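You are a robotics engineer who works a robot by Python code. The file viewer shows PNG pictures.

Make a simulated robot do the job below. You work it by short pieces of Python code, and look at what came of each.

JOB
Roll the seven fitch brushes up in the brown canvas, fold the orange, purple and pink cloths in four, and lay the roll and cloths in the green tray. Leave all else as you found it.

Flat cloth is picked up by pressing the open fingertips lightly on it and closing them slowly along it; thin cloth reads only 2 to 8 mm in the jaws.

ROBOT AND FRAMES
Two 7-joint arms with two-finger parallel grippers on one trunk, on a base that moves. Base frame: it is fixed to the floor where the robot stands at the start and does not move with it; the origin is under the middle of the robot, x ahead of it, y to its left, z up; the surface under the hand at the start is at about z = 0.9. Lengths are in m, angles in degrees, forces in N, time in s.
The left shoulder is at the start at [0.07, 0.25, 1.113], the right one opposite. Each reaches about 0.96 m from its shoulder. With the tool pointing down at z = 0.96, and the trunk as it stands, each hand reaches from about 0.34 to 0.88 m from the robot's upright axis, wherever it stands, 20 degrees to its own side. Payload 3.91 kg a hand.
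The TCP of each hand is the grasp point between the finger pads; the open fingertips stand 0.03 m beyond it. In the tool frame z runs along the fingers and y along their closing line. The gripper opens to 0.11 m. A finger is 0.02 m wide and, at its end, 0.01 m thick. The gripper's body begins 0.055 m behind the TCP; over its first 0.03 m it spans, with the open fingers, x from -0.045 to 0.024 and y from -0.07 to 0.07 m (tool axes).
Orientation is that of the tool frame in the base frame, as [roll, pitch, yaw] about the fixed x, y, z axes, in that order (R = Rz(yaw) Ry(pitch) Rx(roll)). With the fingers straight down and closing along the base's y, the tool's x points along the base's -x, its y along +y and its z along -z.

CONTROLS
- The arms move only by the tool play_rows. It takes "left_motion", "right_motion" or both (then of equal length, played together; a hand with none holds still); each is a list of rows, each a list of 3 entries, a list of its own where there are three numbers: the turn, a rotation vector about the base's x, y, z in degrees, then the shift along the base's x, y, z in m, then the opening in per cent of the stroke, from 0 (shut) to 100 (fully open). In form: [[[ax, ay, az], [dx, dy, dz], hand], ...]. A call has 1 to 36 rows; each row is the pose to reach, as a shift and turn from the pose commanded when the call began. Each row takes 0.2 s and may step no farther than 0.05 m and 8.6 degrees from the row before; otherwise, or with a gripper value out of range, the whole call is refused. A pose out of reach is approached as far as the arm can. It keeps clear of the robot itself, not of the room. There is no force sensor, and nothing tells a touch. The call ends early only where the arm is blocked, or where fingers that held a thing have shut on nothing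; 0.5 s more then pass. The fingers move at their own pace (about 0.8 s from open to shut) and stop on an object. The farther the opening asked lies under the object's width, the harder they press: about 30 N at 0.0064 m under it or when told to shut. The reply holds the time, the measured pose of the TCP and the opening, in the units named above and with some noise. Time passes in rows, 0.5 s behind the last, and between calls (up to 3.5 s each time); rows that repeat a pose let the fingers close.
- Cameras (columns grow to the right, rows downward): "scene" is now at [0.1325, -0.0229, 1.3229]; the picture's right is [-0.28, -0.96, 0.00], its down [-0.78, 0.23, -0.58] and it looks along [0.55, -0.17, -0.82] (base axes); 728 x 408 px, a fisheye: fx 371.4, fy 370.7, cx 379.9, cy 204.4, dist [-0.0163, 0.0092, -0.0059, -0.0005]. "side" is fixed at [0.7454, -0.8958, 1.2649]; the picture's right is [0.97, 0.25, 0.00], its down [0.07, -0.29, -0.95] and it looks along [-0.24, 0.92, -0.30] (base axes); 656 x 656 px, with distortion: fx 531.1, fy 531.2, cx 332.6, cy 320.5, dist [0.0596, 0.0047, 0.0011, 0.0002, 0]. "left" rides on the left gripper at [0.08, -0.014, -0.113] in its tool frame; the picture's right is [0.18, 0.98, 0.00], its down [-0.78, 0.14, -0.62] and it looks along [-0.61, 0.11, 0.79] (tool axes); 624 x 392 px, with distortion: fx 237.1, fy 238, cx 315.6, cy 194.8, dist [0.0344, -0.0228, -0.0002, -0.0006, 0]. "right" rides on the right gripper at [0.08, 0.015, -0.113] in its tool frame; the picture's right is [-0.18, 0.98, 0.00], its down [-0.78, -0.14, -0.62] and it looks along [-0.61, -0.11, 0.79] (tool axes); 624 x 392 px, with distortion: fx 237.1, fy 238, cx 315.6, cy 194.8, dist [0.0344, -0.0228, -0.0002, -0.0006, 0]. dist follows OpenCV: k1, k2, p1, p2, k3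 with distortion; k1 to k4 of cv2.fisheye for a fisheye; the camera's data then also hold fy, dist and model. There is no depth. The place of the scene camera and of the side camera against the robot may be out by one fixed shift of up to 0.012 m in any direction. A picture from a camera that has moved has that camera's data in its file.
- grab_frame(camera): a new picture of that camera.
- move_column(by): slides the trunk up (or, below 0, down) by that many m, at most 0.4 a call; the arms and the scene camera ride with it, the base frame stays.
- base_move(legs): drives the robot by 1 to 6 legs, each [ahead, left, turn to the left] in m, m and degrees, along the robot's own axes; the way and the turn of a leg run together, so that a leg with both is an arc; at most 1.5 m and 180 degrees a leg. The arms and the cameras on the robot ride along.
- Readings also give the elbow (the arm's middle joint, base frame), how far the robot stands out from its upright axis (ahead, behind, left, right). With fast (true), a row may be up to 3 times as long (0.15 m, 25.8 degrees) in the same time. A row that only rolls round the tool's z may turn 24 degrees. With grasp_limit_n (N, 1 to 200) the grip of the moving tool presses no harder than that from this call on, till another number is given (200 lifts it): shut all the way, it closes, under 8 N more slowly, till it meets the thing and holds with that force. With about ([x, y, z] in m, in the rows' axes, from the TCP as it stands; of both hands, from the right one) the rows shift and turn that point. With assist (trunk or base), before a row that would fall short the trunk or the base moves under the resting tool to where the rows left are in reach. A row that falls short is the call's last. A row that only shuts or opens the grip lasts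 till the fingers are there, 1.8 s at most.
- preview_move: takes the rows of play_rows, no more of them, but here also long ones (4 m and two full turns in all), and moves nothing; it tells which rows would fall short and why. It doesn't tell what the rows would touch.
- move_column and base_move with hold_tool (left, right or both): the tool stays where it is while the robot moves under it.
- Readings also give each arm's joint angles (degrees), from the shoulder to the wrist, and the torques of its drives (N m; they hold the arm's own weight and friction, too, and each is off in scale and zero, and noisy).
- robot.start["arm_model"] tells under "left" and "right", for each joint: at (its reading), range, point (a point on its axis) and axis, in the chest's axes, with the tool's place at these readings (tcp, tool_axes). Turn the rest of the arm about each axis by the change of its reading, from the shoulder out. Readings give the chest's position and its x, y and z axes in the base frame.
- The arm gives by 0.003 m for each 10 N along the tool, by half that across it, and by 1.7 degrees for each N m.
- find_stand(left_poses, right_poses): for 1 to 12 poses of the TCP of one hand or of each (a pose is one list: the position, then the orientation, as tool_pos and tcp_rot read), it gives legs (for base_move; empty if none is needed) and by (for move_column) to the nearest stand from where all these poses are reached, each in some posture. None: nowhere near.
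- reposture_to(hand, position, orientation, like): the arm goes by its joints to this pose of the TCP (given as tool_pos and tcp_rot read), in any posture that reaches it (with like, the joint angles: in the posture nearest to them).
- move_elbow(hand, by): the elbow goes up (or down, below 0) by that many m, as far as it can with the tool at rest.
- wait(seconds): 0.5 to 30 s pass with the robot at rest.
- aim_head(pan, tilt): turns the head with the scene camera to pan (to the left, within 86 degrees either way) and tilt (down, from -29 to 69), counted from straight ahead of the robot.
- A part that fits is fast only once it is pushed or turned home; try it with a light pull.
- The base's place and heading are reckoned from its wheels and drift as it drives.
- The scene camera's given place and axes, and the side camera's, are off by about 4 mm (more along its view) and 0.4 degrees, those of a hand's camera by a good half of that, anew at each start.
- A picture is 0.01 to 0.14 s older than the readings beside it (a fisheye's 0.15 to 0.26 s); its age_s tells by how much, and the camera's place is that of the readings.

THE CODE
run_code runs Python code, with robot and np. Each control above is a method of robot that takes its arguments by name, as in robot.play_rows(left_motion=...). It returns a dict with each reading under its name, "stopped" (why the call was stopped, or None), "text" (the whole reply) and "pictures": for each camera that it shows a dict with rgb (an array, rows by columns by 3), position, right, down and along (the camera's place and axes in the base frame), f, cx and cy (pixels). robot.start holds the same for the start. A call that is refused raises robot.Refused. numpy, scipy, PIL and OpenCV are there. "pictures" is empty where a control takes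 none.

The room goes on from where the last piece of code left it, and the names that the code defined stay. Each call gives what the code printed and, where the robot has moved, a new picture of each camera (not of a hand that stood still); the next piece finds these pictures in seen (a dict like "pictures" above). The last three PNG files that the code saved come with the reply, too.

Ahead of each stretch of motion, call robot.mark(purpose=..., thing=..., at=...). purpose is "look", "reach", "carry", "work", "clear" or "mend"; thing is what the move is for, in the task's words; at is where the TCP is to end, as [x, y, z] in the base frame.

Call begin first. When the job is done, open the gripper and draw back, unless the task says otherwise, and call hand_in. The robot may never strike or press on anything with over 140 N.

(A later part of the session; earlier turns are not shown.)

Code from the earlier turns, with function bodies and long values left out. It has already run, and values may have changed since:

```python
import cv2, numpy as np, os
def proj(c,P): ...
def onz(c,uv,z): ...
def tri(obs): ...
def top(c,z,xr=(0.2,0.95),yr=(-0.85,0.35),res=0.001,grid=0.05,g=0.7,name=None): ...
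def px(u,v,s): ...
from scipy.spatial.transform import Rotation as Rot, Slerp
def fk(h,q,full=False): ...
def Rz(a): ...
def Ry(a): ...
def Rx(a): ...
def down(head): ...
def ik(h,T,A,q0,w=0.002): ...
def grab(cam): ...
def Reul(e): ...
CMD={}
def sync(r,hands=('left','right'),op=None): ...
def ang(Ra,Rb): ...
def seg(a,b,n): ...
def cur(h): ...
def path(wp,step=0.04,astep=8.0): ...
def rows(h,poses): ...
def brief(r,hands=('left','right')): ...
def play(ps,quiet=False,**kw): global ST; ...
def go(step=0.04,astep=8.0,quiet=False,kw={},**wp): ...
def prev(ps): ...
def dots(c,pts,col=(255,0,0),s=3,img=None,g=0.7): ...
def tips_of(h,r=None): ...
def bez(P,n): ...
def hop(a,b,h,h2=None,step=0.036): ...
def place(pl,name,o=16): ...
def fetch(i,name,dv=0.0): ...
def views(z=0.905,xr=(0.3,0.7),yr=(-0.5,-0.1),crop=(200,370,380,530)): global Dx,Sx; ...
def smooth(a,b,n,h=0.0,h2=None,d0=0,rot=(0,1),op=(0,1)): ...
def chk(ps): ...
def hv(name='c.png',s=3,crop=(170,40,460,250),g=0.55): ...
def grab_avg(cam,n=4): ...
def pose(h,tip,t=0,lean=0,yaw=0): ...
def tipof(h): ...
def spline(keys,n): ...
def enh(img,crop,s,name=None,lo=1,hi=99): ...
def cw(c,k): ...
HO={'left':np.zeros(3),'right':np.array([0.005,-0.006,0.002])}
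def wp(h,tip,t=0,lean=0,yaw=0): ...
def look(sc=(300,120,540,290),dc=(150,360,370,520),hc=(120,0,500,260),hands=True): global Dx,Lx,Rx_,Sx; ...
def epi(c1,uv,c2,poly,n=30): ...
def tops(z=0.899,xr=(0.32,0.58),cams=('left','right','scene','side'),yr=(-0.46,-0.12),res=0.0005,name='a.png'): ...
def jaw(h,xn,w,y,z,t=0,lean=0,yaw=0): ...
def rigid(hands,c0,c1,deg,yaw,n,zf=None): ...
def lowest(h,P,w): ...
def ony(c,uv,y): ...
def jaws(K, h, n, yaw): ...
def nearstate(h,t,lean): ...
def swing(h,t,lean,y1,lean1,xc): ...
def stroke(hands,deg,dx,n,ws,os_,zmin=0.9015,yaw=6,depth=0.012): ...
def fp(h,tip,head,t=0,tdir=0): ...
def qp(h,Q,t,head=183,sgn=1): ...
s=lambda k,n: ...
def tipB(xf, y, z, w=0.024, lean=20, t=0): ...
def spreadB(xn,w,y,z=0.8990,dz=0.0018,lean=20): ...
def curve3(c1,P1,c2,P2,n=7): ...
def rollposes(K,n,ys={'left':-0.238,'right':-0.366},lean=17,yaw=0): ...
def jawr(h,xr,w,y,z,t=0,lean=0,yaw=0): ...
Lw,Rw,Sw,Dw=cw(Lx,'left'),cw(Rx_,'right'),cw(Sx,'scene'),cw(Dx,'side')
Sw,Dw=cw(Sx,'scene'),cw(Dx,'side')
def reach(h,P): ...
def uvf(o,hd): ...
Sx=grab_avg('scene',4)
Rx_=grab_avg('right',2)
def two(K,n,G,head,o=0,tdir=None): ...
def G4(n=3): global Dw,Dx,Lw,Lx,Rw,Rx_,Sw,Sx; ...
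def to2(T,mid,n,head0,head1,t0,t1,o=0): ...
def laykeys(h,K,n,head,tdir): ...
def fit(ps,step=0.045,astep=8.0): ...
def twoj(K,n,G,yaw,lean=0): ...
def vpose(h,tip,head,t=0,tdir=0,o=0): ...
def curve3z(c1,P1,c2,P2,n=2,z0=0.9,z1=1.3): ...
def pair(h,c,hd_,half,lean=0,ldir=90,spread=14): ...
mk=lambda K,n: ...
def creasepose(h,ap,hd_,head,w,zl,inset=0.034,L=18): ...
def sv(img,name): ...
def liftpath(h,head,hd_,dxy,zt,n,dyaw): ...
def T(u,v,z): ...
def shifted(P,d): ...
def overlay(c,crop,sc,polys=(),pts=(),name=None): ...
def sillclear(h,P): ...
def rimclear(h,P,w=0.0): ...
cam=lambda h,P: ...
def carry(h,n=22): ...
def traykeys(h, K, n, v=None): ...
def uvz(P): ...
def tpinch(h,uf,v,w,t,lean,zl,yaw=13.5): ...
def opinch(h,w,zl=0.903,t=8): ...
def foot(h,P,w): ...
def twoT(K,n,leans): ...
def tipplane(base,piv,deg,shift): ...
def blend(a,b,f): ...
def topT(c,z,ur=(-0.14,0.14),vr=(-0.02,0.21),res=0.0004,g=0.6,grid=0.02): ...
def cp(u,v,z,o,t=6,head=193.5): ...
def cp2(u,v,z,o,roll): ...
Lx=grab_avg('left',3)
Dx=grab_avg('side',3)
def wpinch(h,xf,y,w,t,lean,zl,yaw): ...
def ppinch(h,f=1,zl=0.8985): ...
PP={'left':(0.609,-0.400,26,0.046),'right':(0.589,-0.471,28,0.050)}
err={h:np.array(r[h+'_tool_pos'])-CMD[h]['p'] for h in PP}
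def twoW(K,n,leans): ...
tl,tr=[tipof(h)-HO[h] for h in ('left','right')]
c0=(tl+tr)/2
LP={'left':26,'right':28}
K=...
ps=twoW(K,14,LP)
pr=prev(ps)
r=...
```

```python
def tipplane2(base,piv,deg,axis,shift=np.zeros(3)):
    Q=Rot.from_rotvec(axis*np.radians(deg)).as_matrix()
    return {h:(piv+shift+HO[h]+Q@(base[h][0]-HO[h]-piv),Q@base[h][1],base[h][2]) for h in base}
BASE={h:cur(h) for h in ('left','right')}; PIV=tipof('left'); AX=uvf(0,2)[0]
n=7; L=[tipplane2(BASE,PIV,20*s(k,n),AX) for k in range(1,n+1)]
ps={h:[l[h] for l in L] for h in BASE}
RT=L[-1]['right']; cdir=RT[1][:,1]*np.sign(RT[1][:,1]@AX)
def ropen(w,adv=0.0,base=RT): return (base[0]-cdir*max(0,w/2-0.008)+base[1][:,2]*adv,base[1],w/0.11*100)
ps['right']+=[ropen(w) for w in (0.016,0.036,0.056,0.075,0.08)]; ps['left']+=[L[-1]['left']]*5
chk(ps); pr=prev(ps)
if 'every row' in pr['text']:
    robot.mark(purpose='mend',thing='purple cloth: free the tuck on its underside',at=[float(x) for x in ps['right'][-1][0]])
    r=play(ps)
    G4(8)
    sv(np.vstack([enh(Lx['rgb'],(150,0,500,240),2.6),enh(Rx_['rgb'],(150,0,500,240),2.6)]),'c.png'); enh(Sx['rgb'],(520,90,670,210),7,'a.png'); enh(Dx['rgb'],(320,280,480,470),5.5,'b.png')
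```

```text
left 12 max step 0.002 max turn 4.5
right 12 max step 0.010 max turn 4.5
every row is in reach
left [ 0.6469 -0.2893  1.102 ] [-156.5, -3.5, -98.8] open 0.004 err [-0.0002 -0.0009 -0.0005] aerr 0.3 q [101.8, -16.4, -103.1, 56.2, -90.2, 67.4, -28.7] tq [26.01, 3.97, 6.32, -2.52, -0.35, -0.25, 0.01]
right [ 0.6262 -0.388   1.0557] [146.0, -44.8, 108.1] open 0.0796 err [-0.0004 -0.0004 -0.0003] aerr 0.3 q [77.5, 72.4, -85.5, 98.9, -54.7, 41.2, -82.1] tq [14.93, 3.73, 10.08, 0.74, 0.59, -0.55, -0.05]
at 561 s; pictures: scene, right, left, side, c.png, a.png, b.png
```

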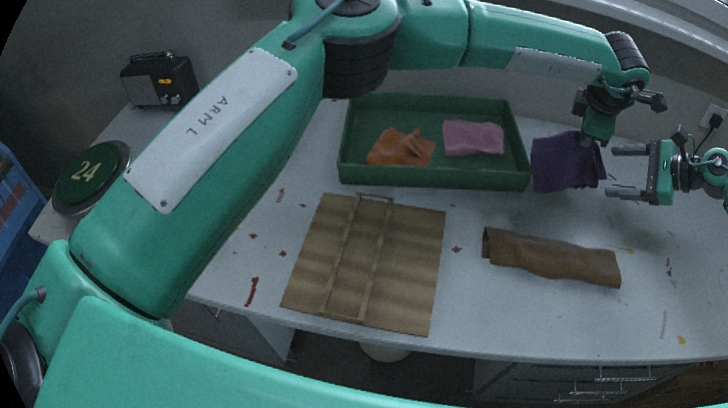

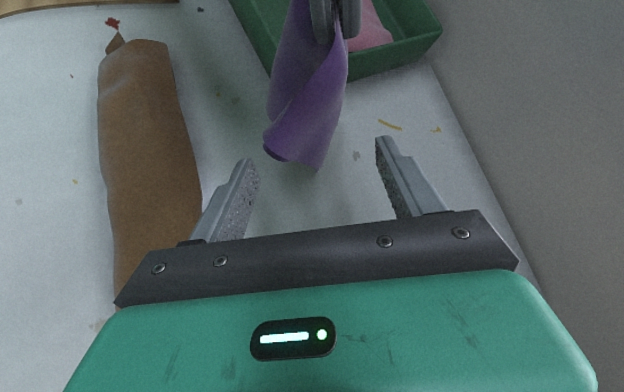

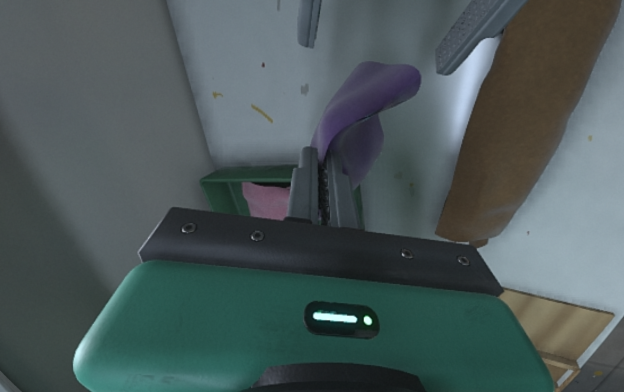

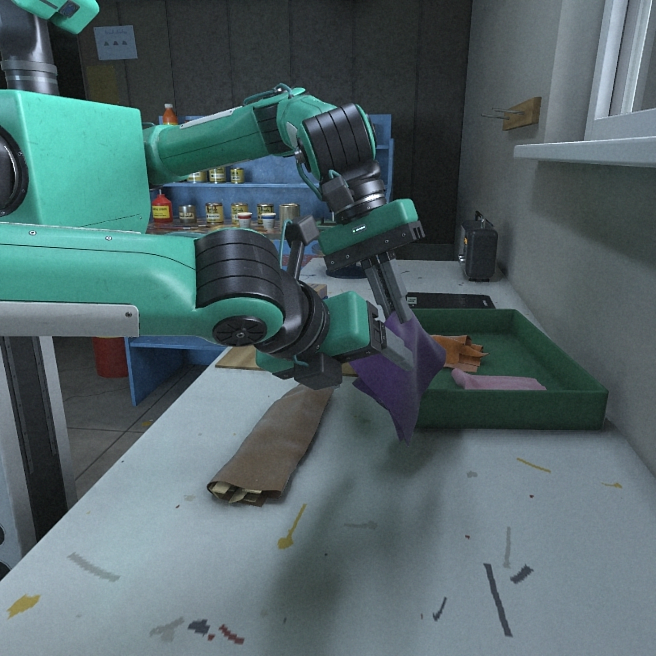

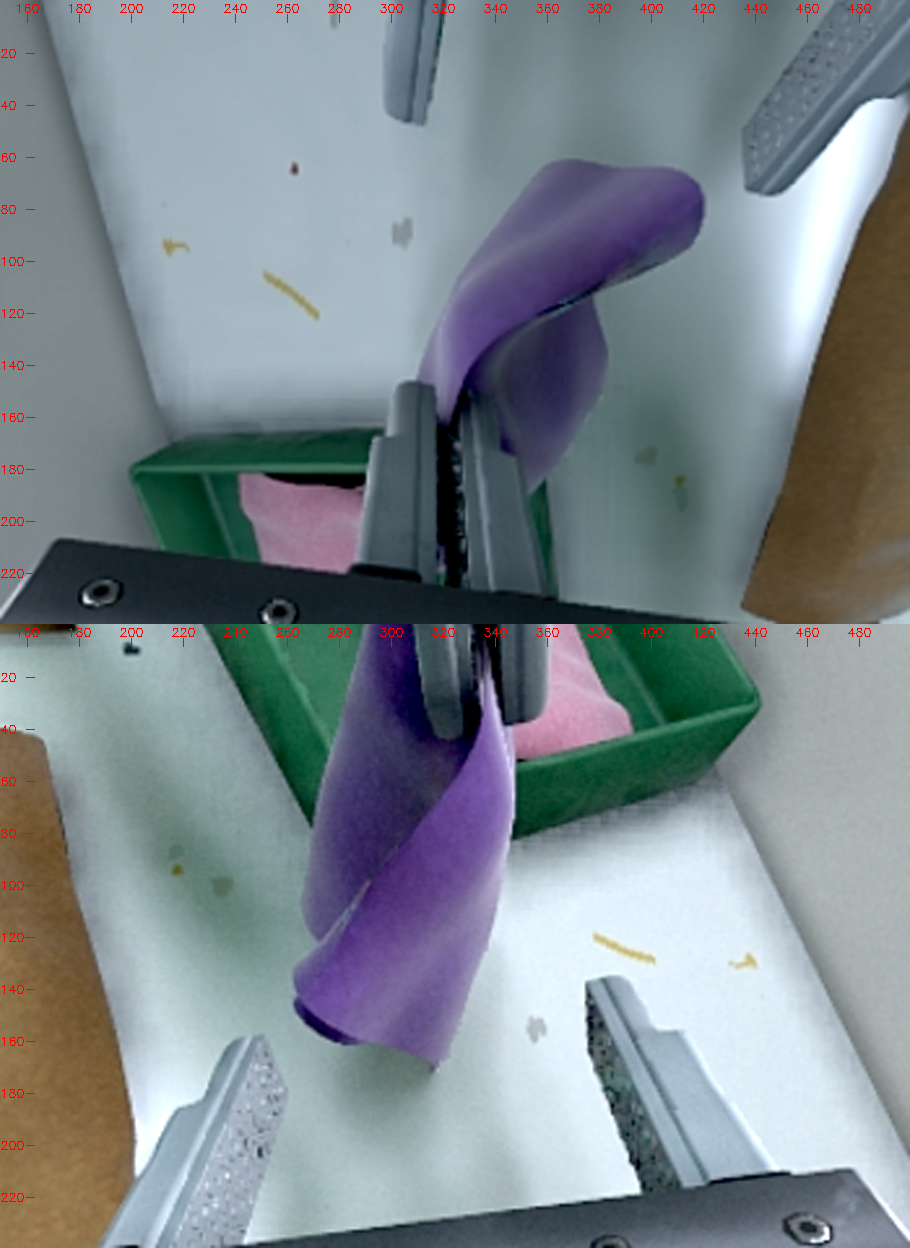

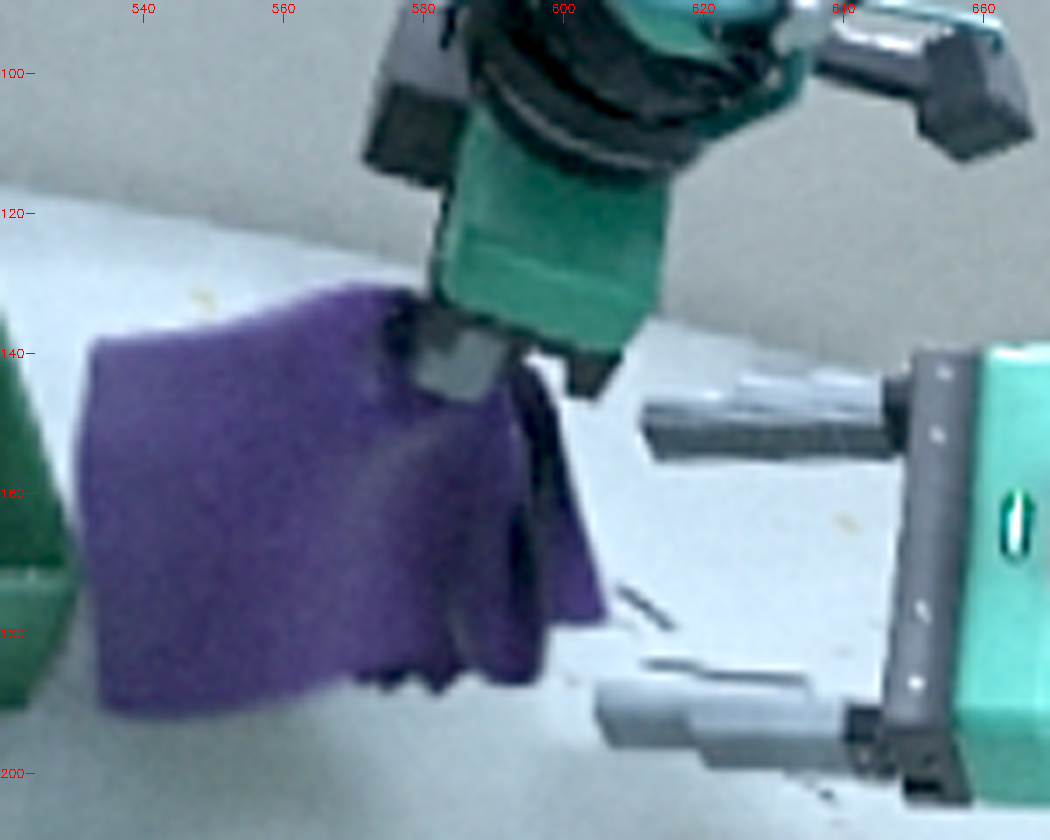

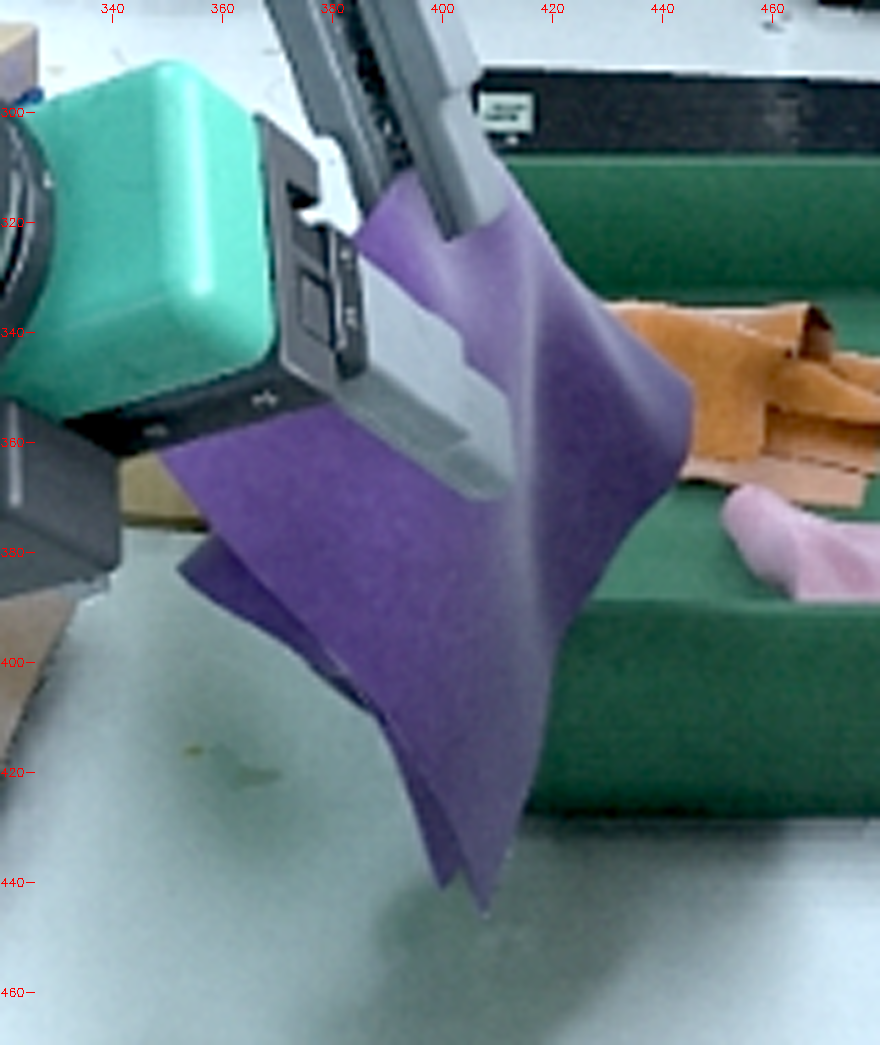

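```python
G4(14)
def best(c1,uv1,c2,cands):
    for uv in cands:
        p,e=tri([(c1,np.array(uv1,float)),(c2,np.array(uv,float))]); print('  ',uv1,uv,p.round(3),e[0],'L',proj(Lw,p).round(0),'R',proj(Rw,p).round(0))
for a in [(533,138),(535,191),(606,177),(596,187),(582,188),(575,188)]:
    best(Sw,a,Dw,[(445,355),(352,383),(343,356),(408,446),(400,441)])
print(tipof('left'))
enh(Sx['rgb'],(525,122,615,198),12,'a.png',lo=1,hi=55); enh(Rx_['rgb'],(250,0,360,185),6,'b.png',lo=1,hi=60); enh(Lx['rgb'],(300,50,430,200),7,'c.png',lo=1,hi=60)
```

```text
(533, 138) (445, 355) [ 0.706 -0.207  1.006] 0.0025 L [295. 200.] R [341.  19.]
   (533, 138) (352, 383) [ 0.62  -0.221  1.007] 0.0587 L [370. 209.] R [256.  27.]
   (533, 138) (343, 356) [ 0.598 -0.21   1.032] 0.0493 L [386. 239.] R [226. -17.]
   (533, 138) (408, 446) [ 0.704 -0.242  0.94 ] 0.0641 L [319. 153.] R [327.  93.]
   (533, 138) (400, 441) [ 0.694 -0.241  0.946] 0.0653 L [325. 157.] R [321.  89.]
   (535, 191) (445, 355) [ 0.668 -0.219  0.969] 0.0516 L [336. 185.] R [300.  58.]
   (535, 191) (352, 383) [ 0.589 -0.227  0.965] 0.0096 L [406. 194.] R [225.  67.]
   (535, 191) (343, 356) [ 0.568 -0.216  0.994] 0.0024 L [424. 221.] R [194.  32.]
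   (535, 191) (408, 446) [ 0.67  -0.248  0.89 ] 0.0075 L [355. 142.] R [294. 121.]
   (535, 191) (400, 441) [ 0.66  -0.247  0.896] 0.0095 L [360. 146.] R [288. 118.]
   (606, 177) (445, 355) [ 0.681 -0.358  1.03 ] 0.04 L [314.  46.] R [372. 152.]
   (606, 177) (352, 383) [ 0.616 -0.356  1.023] 0.0086 L [409.  55.] R [288. 164.]
   (606, 177) (343, 356) [ 0.597 -0.343  1.045] 0.0028 L [432.  84.] R [260. 135.]
   (606, 177) (408, 446) [ 0.683 -0.389  0.972] 0.0068 L [341.   5.] R [353. 205.]
   (606, 177) (400, 441) [ 0.675 -0.386  0.976] 0.0084 L [348.   8.] R [347. 203.]
   (596, 187) (445, 355) [ 0.673 -0.339  1.016] 0.0497 L [329.  75.] R [349. 139.]
   (596, 187) (352, 383) [ 0.606 -0.338  1.009] 0.0014 L [417.  86.] R [268. 150.]
   (596, 187) (343, 356) [ 0.587 -0.324  1.032] 0.0043 L [439. 114.] R [239. 120.]
   (596, 187) (408, 446) [ 0.675 -0.37   0.953] 0.0014 L [352.  35.] R [335. 192.]
   (596, 187) (400, 441) [ 0.667 -0.367  0.958] 0.0004 L [359.  38.] R [329. 190.]
   (582, 188) (445, 355) [ 0.672 -0.312  1.005] 0.0502 L [331. 110.] R [335. 116.]
   (582, 188) (352, 383) [ 0.602 -0.312  0.999] 0.0032 L [414. 120.] R [256. 127.]
   (582, 188) (343, 356) [ 0.583 -0.299  1.023] 0.0028 L [434. 148.] R [226.  95.]
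   (582, 188) (408, 446) [ 0.674 -0.342  0.939] 0.0006 L [353.  68.] R [323. 172.]
   (582, 188) (400, 441) [ 0.665 -0.339  0.944] 0.0024 L [360.  72.] R [317. 170.]
   (575, 188) (445, 355) [ 0.672 -0.298  1.   ] 0.05 L [332. 124.] R [329. 106.]
   (575, 188) (352, 383) [ 0.6   -0.299  0.994] 0.0046 L [412. 134.] R [251. 116.]
   (575, 188) (343, 356) [ 0.581 -0.286  1.019] 0.0016 L [432. 162.] R [220.  84.]
   (575, 188) (408, 446) [ 0.673 -0.328  0.932] 0.0021 L [353.  82.] R [319. 163.]
   (575, 188) (400, 441) [ 0.665 -0.326  0.937] 0.0039 L [359.  86.] R [312. 161.]
[ 0.6587 -0.292   1.075 ]
at 561 s; pictures: a.png, b.png, c.png
```

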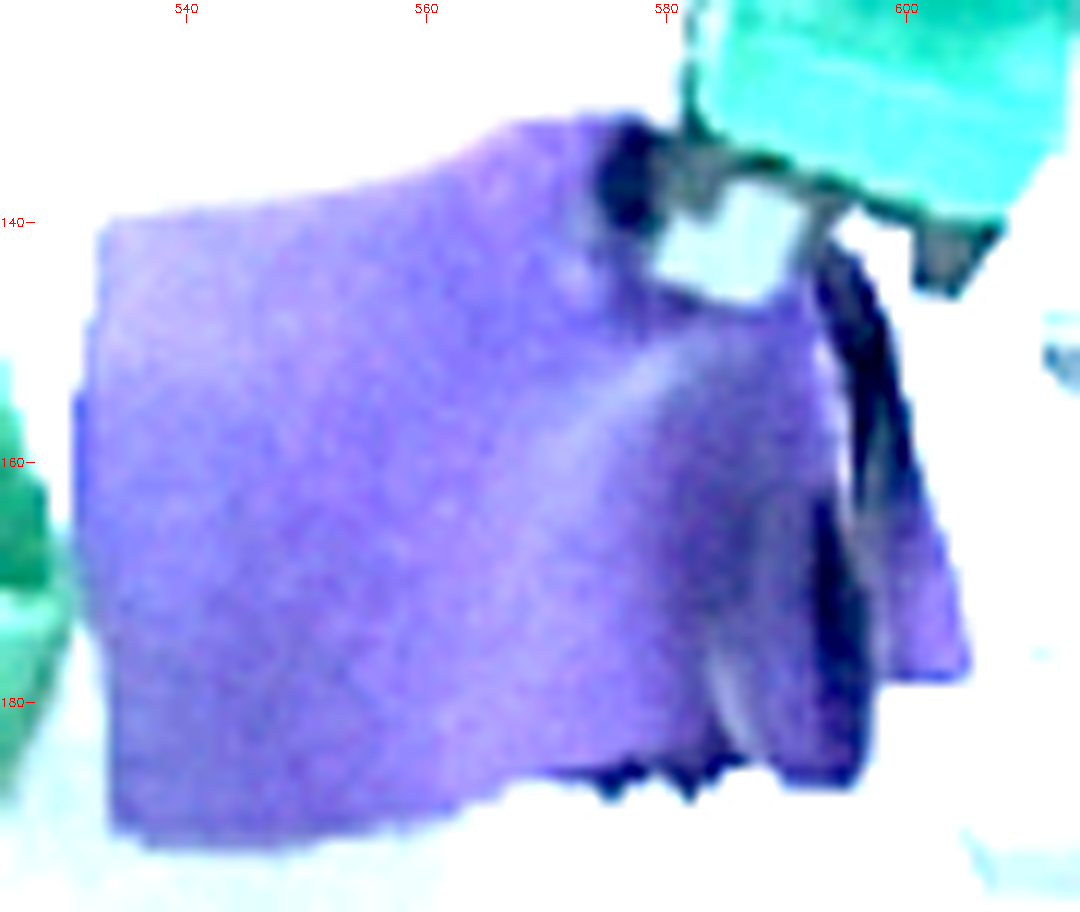

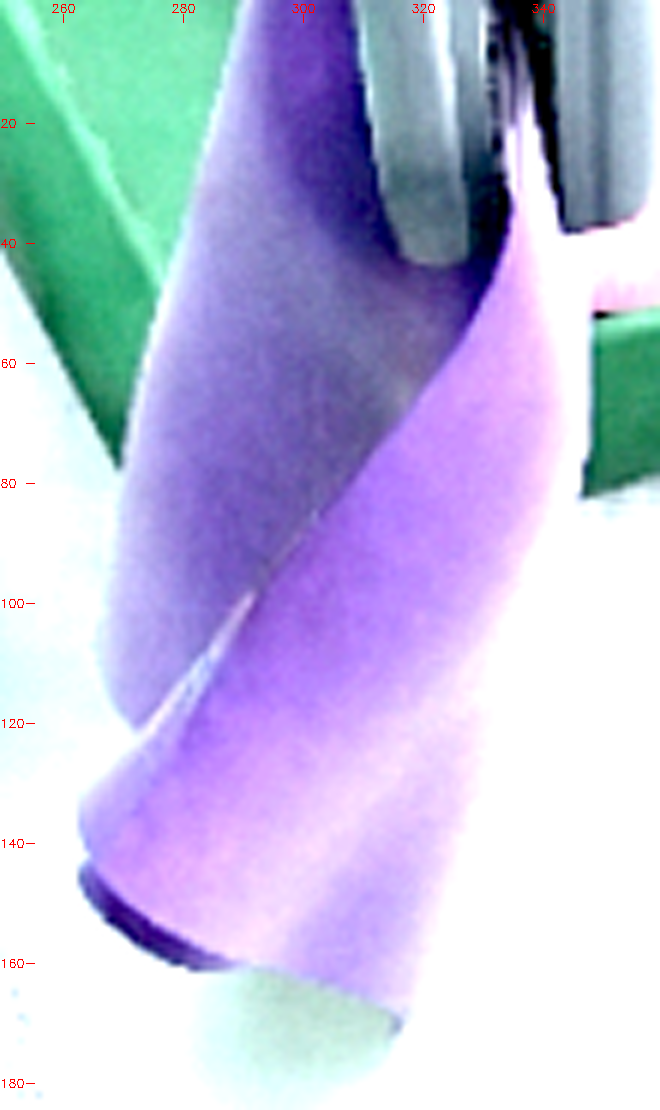

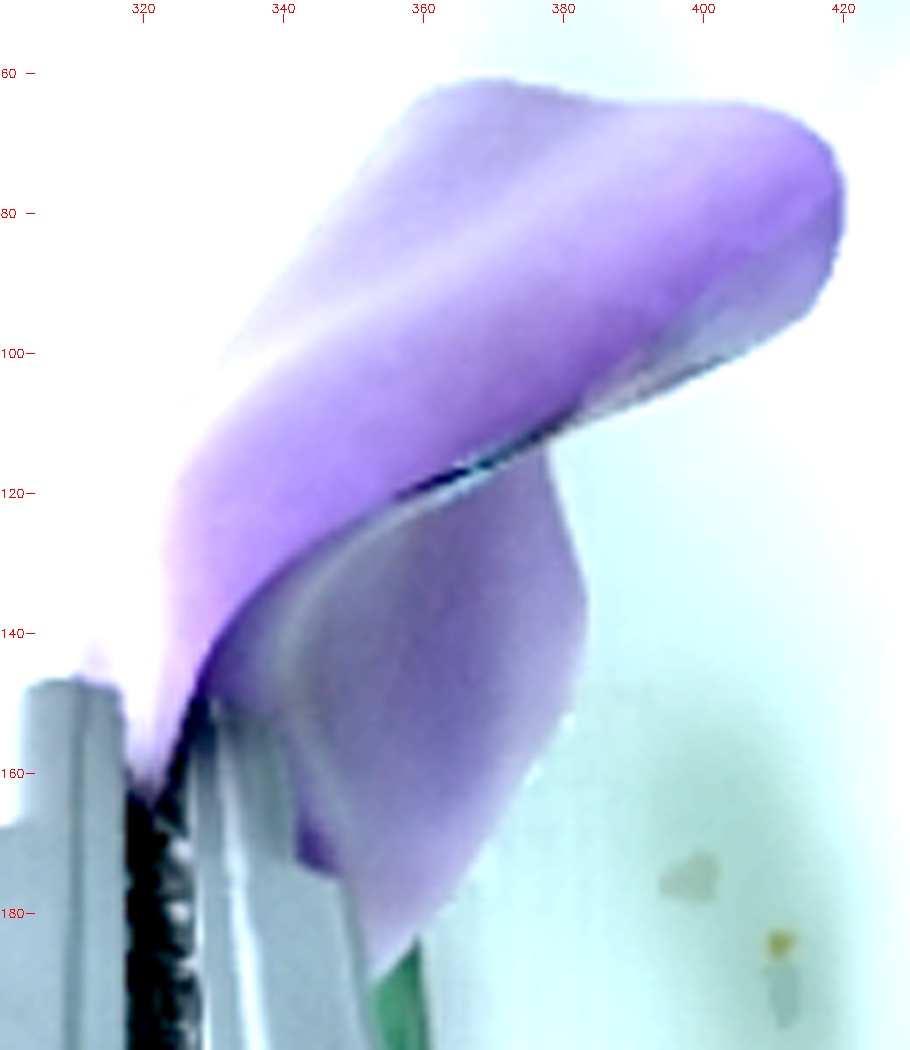

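```python
robot.mark(purpose='mend',thing='purple cloth: trail it flat on the table to grip it anew',at=[0.666,-0.488,1.10])
r=robot.base_move(legs=[[0.0,-0.20,0.0]]); ST=r; sync(r); print(r['robot x, y, heading'] if 'robot x, y, heading' in r else r['text'])
G4(4)
tl=tipof('left'); print(tl,tipof('right')-HO['right'])
def lw(K,n,h='left'): return [wp(h,k[:3],k[3],k[4],k[5])+(max(0,k[6]),) for k in spline(K,n)]
K=[(0.738,-0.505,1.066,28,8,2,0),(0.728,-0.497,1.046,29,10,2,0),(0.692,-0.469,1.012,29,15,2,0),(0.655,-0.440,0.976,27,20,2,0),(0.618,-0.411,0.940,22,24,2,0),(0.588,-0.388,0.915,17,26,2,0)]
S0=wp('left',K[0][:3],*K[0][3:6])+(0,)
A=[blend(cur('left'),S0,s(k,6)) for k in range(1,7)]; SW=lw(K,20)
RW=wp('right',[0.60,-0.70,1.03],16,28,0)+(50,)
B=[blend(cur('right'),RW,s(k,6)) for k in range(1,7)]
ps={'left':A+SW,'right':B+[B[-1]]*20}; chk(ps); pr=prev(ps)
```

```text
[-0.0162, -0.3062, 5.8]
[ 0.6784 -0.4901  1.075 ] [ 0.652  -0.5582  1.0364]
left 26 max step 0.017 max turn 2.3
right 26 max step 0.036 max turn 5.5
every row is in reach
at 565 s; pictures: scene, right, left, side
```

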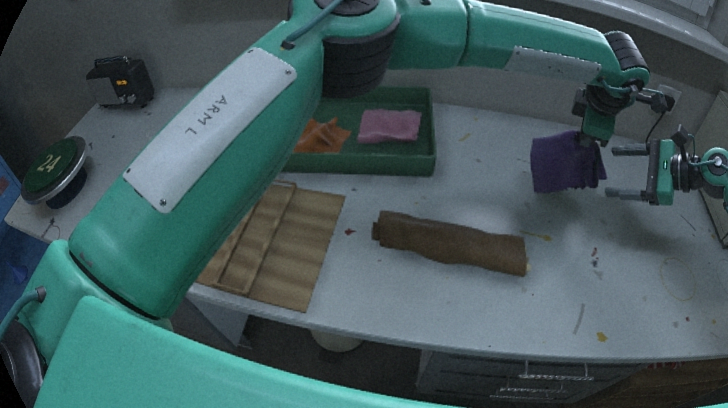

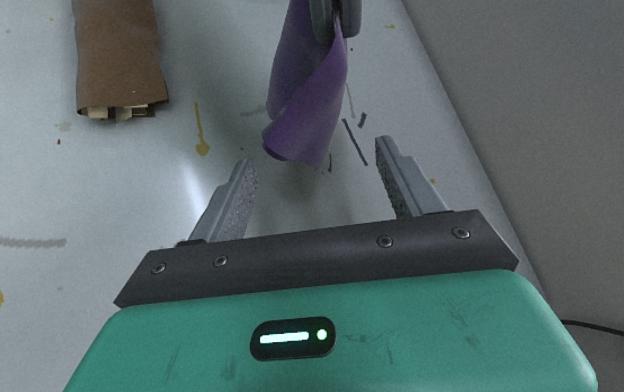

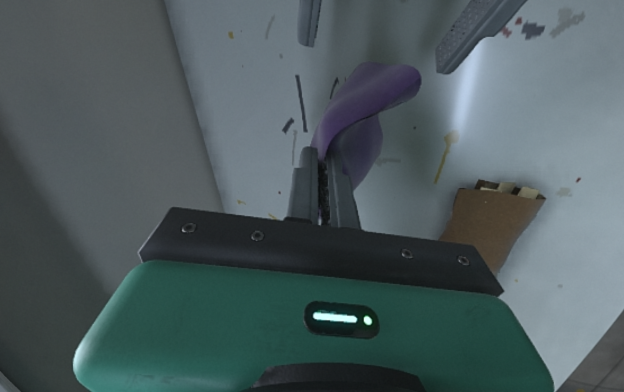

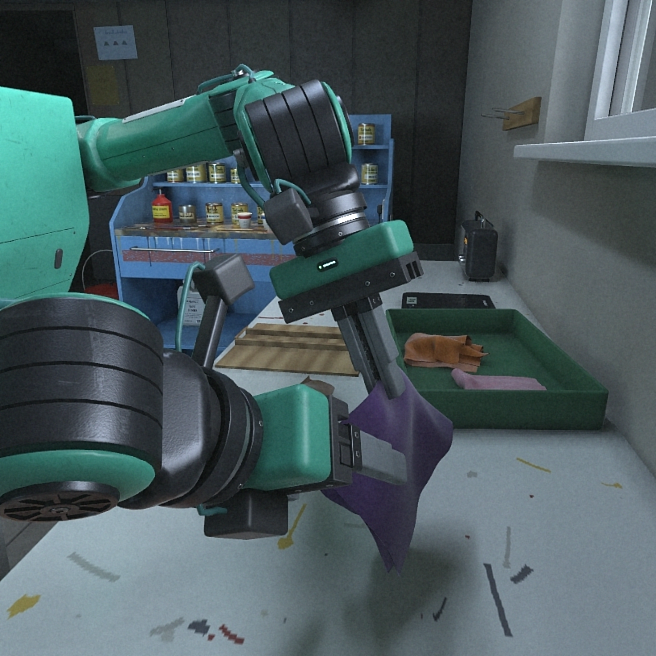

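```python
RW=wp('right',[0.47,-0.575,1.02],16,28,0)+(50,)
a0=cur('right'); B=[]
for k in range(1,11):
    f=s(k,10); P=blend(a0,RW,f); B.append((P[0]+np.array([0,-0.045,0])*np.sin(np.pi*min(1,f*1.0))**0.6,P[1],P[2]))
A=[cur('left')]*2+[blend(cur('left'),S0,s(k,6)) for k in range(1,7)]
ps={'left':A+SW,'right':B+[B[-1]]*18}; chk(ps); pr=prev(ps)
print(min(np.linalg.norm(cam('left',a)-cam('right',b)) for a,b in zip(ps['left'],ps['right'])),min(sillclear('left',P) for P in ps['left']))
if 'every row' in pr['text']:
    robot.mark(purpose='mend',thing='purple cloth: trail it flat on the table to grip it anew',at=[float(x) for x in SW[-1][0]])
    r=play(ps)
    G4(5)
    sv(np.vstack([enh(Lx['rgb'],(100,0,500,240),2.4),enh(Rx_['rgb'],(224,0,624,240),2.4)]),'c.png'); enh(Dx['rgb'],(240,400,500,620),4.5,'b.png'); enh(Sx['rgb'],(470,120,640,250),6,'a.png')
```

```text
left 28 max step 0.017 max turn 2.3
right 28 max step 0.028 max turn 3.4
every row is in reach
0.07954393172678444 0.13190878330657707
left [ 0.5791 -0.3759  0.9411] [-161.0, -25.0, -96.0] open 0.0041 err [-0.0006 -0.0008  0.0003] aerr 0.4 q [85.3, 10.7, -104.9, 91.2, -109.0, 45.4, -8.7] tq [24.69, 0.09, 8.08, 1.17, -0.08, -0.28, -0.04]
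right [ 0.4672 -0.5959  1.0478] [161.7, -26.7, 98.3] open 0.0546 err [-0.0005 -0.0008  0.0003] aerr 0.4 q [78.4, 88.8, -84.5, 129.8, -84.8, 54.7, -50.1] tq [7.96, 3.87, 9.03, 0.1, 0.28, -0.62, -0.02]
at 571 s; pictures: scene, right, left, side, c.png, b.png, a.png
```

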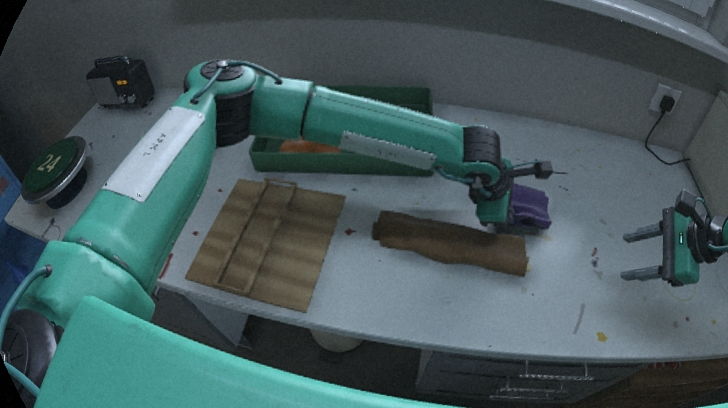

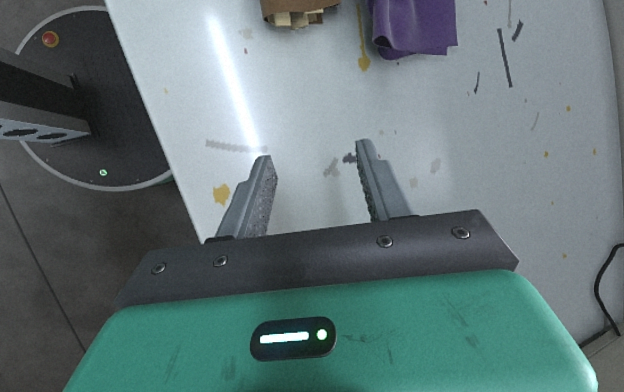

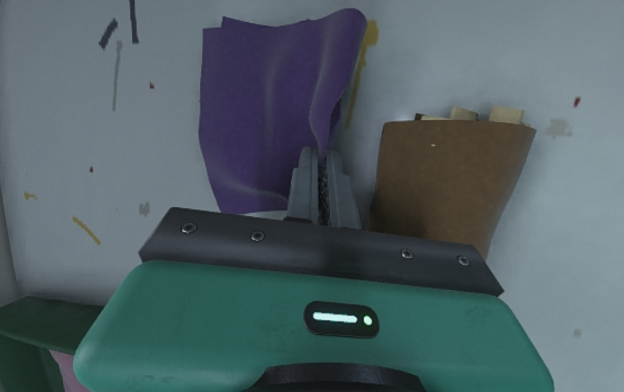

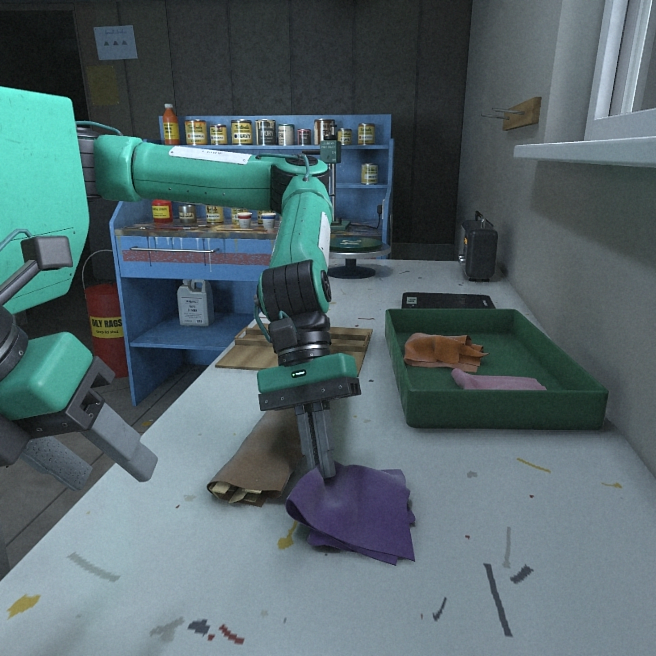

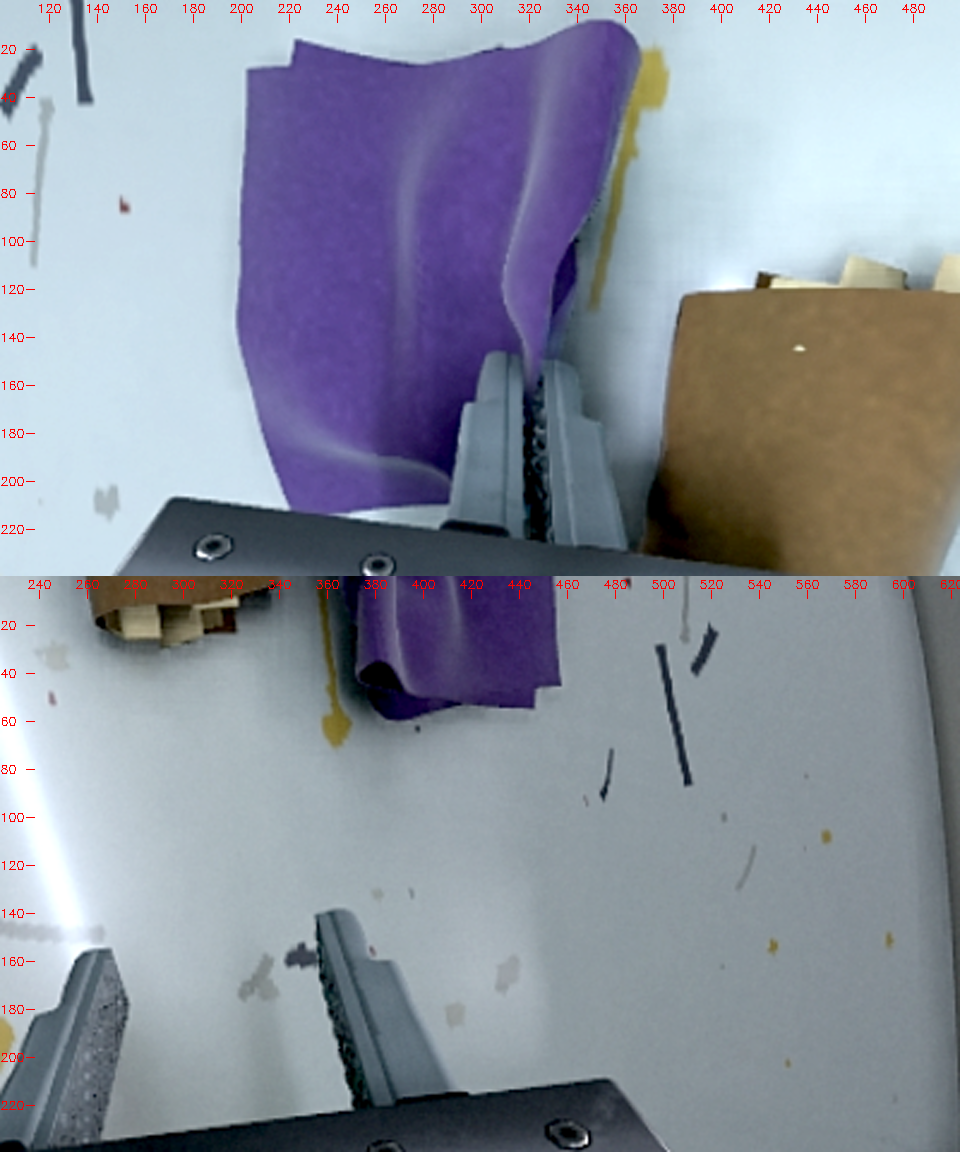

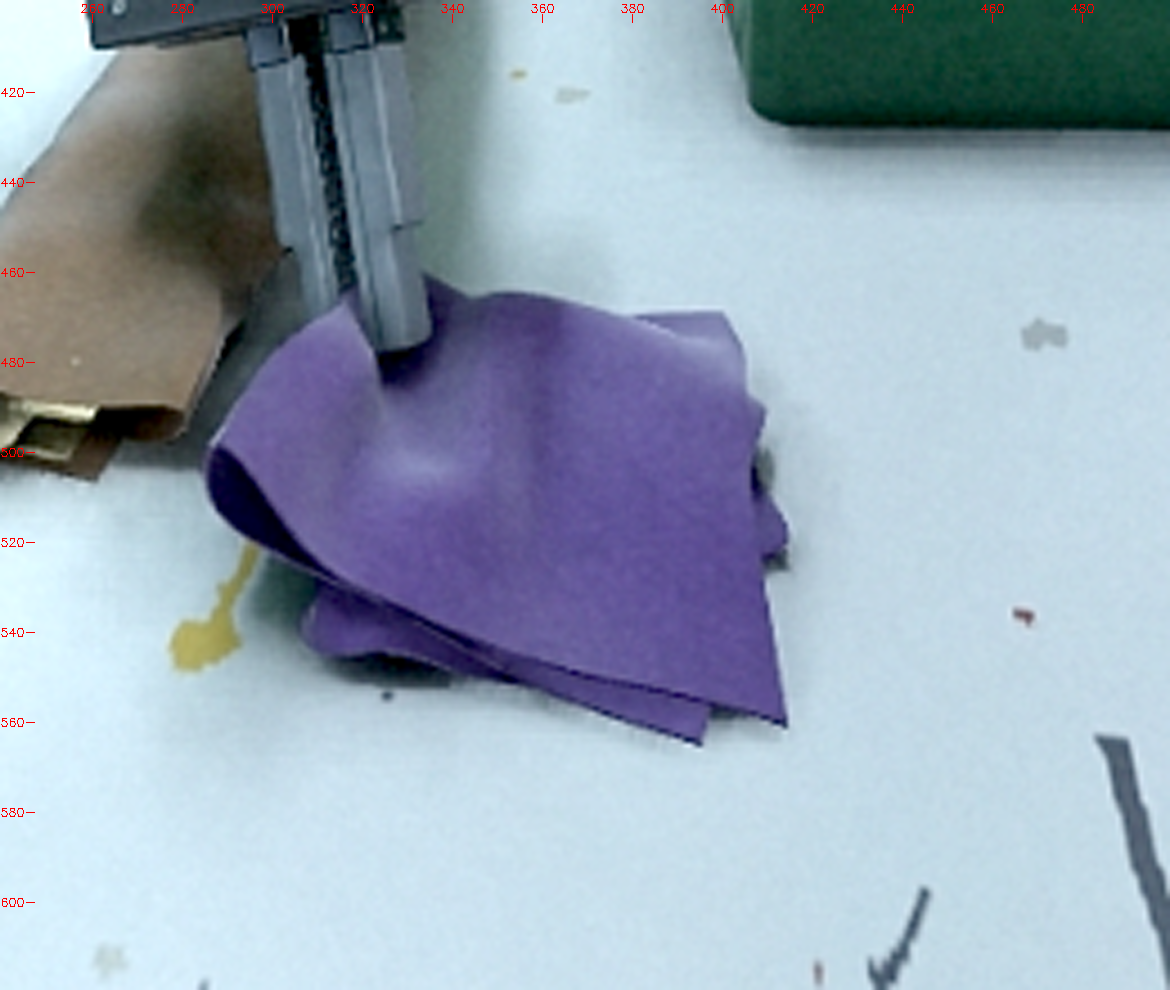

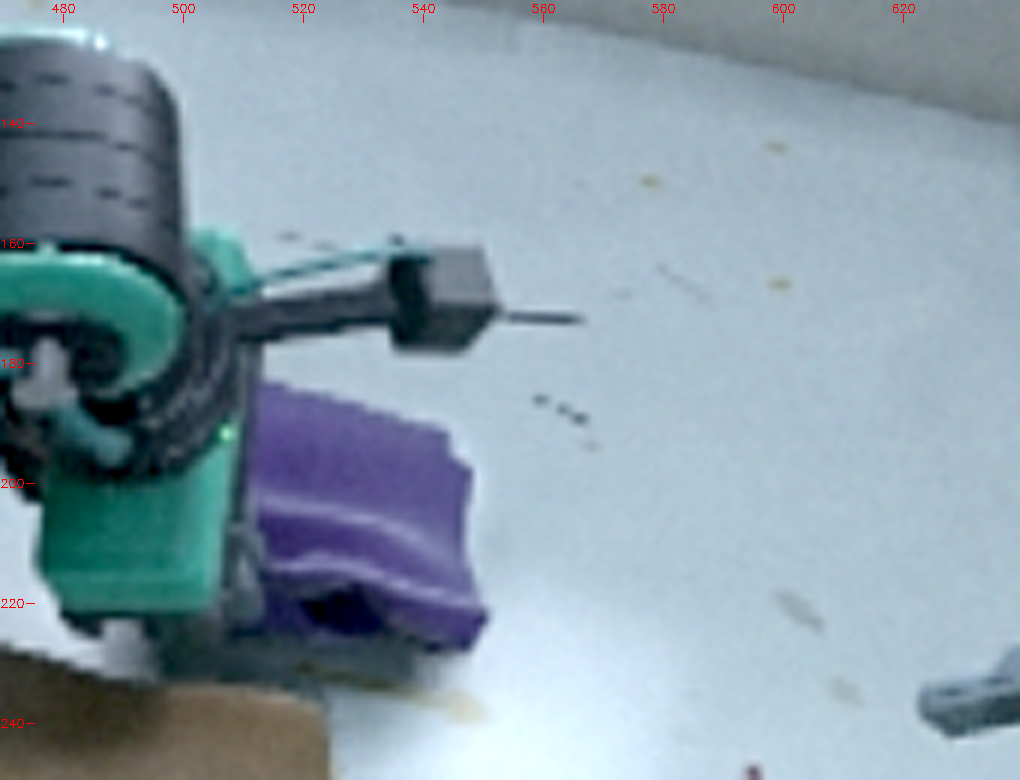

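```python
for uv,z in [((286,503),0.92),((307,540),0.904),((414,560),0.901),((395,564),0.90),((414,523),0.899),((400,469),0.91)]: print(uv,onz(Dw,np.array(uv,float),z).round(3))
for uv,z in [((364,25),0.92),((348,10),0.925),((202,28),0.901),((222,16),0.90)]: print('L',uv,onz(Lw,np.array(uv,float),z).round(3))
PR=(0.611,-0.461,28,0.056)
def rpinch(f=1,zl=0.8985): return wpinch('right',PR[0],PR[1],PR[3]*f,14,PR[2],zl,4)
B=smooth(cur('right'),rpinch(1,0.932),9,0.0,0.03); ps={'right':B}; chk(ps); pr=prev(ps)
cd=[round(float(np.linalg.norm(cam('left',cur('left'))-cam('right',b))),3) for b in B+[rpinch(1),rpinch(0.5),rpinch(0)]]; print(cd)
if 'every row' in pr['text'] and min(cd)>0.058:
    robot.mark(purpose='reach',thing='folded purple cloth',at=[float(x) for x in rpinch()[0]])
    r=play(ps); G4(4)
    F=foot('right',rpinch(),PR[3])
    a=overlay(Lw,(170,0,430,200),3.4,F); b=overlay(Rw,(200,20,460,220),3.4,F); sv(np.hstack([a,b]),'a.png'); overlay(Dw,(220,420,440,590),5,F,name='b.png')
```

```text
(286, 503) [ 0.562 -0.453  0.92 ]
(307, 540) [ 0.593 -0.481  0.904]
(414, 560) [ 0.696 -0.478  0.901]
(395, 564) [ 0.679 -0.487  0.9  ]
(414, 523) [ 0.69  -0.424  0.899]
(400, 469) [ 0.666 -0.348  0.91 ]
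L (364, 25) [ 0.573 -0.47   0.92 ]
L (348, 10) [ 0.583 -0.474  0.925]
L (202, 28) [ 0.695 -0.465  0.901]
L (222, 16) [ 0.68  -0.475  0.9  ]
right 9 max step 0.027 max turn 0.5
every row is in reach
[0.221, 0.203, 0.182, 0.159, 0.135, 0.113, 0.094, 0.079, 0.072, 0.063, 0.065, 0.069]
right [ 0.5829 -0.4835  0.9734] [164.2, -27.0, 101.5] open 0.0546 err [-0.0006 -0.0001 -0.    ] aerr 0.2 q [76.2, 61.2, -89.1, 109.7, -91.1, 51.8, -46.2] tq [17.03, 3.75, 9.67, 1.66, 0.2, -0.61, 0.04]
at 573 s; pictures: scene, right, side, a.png, b.png
```

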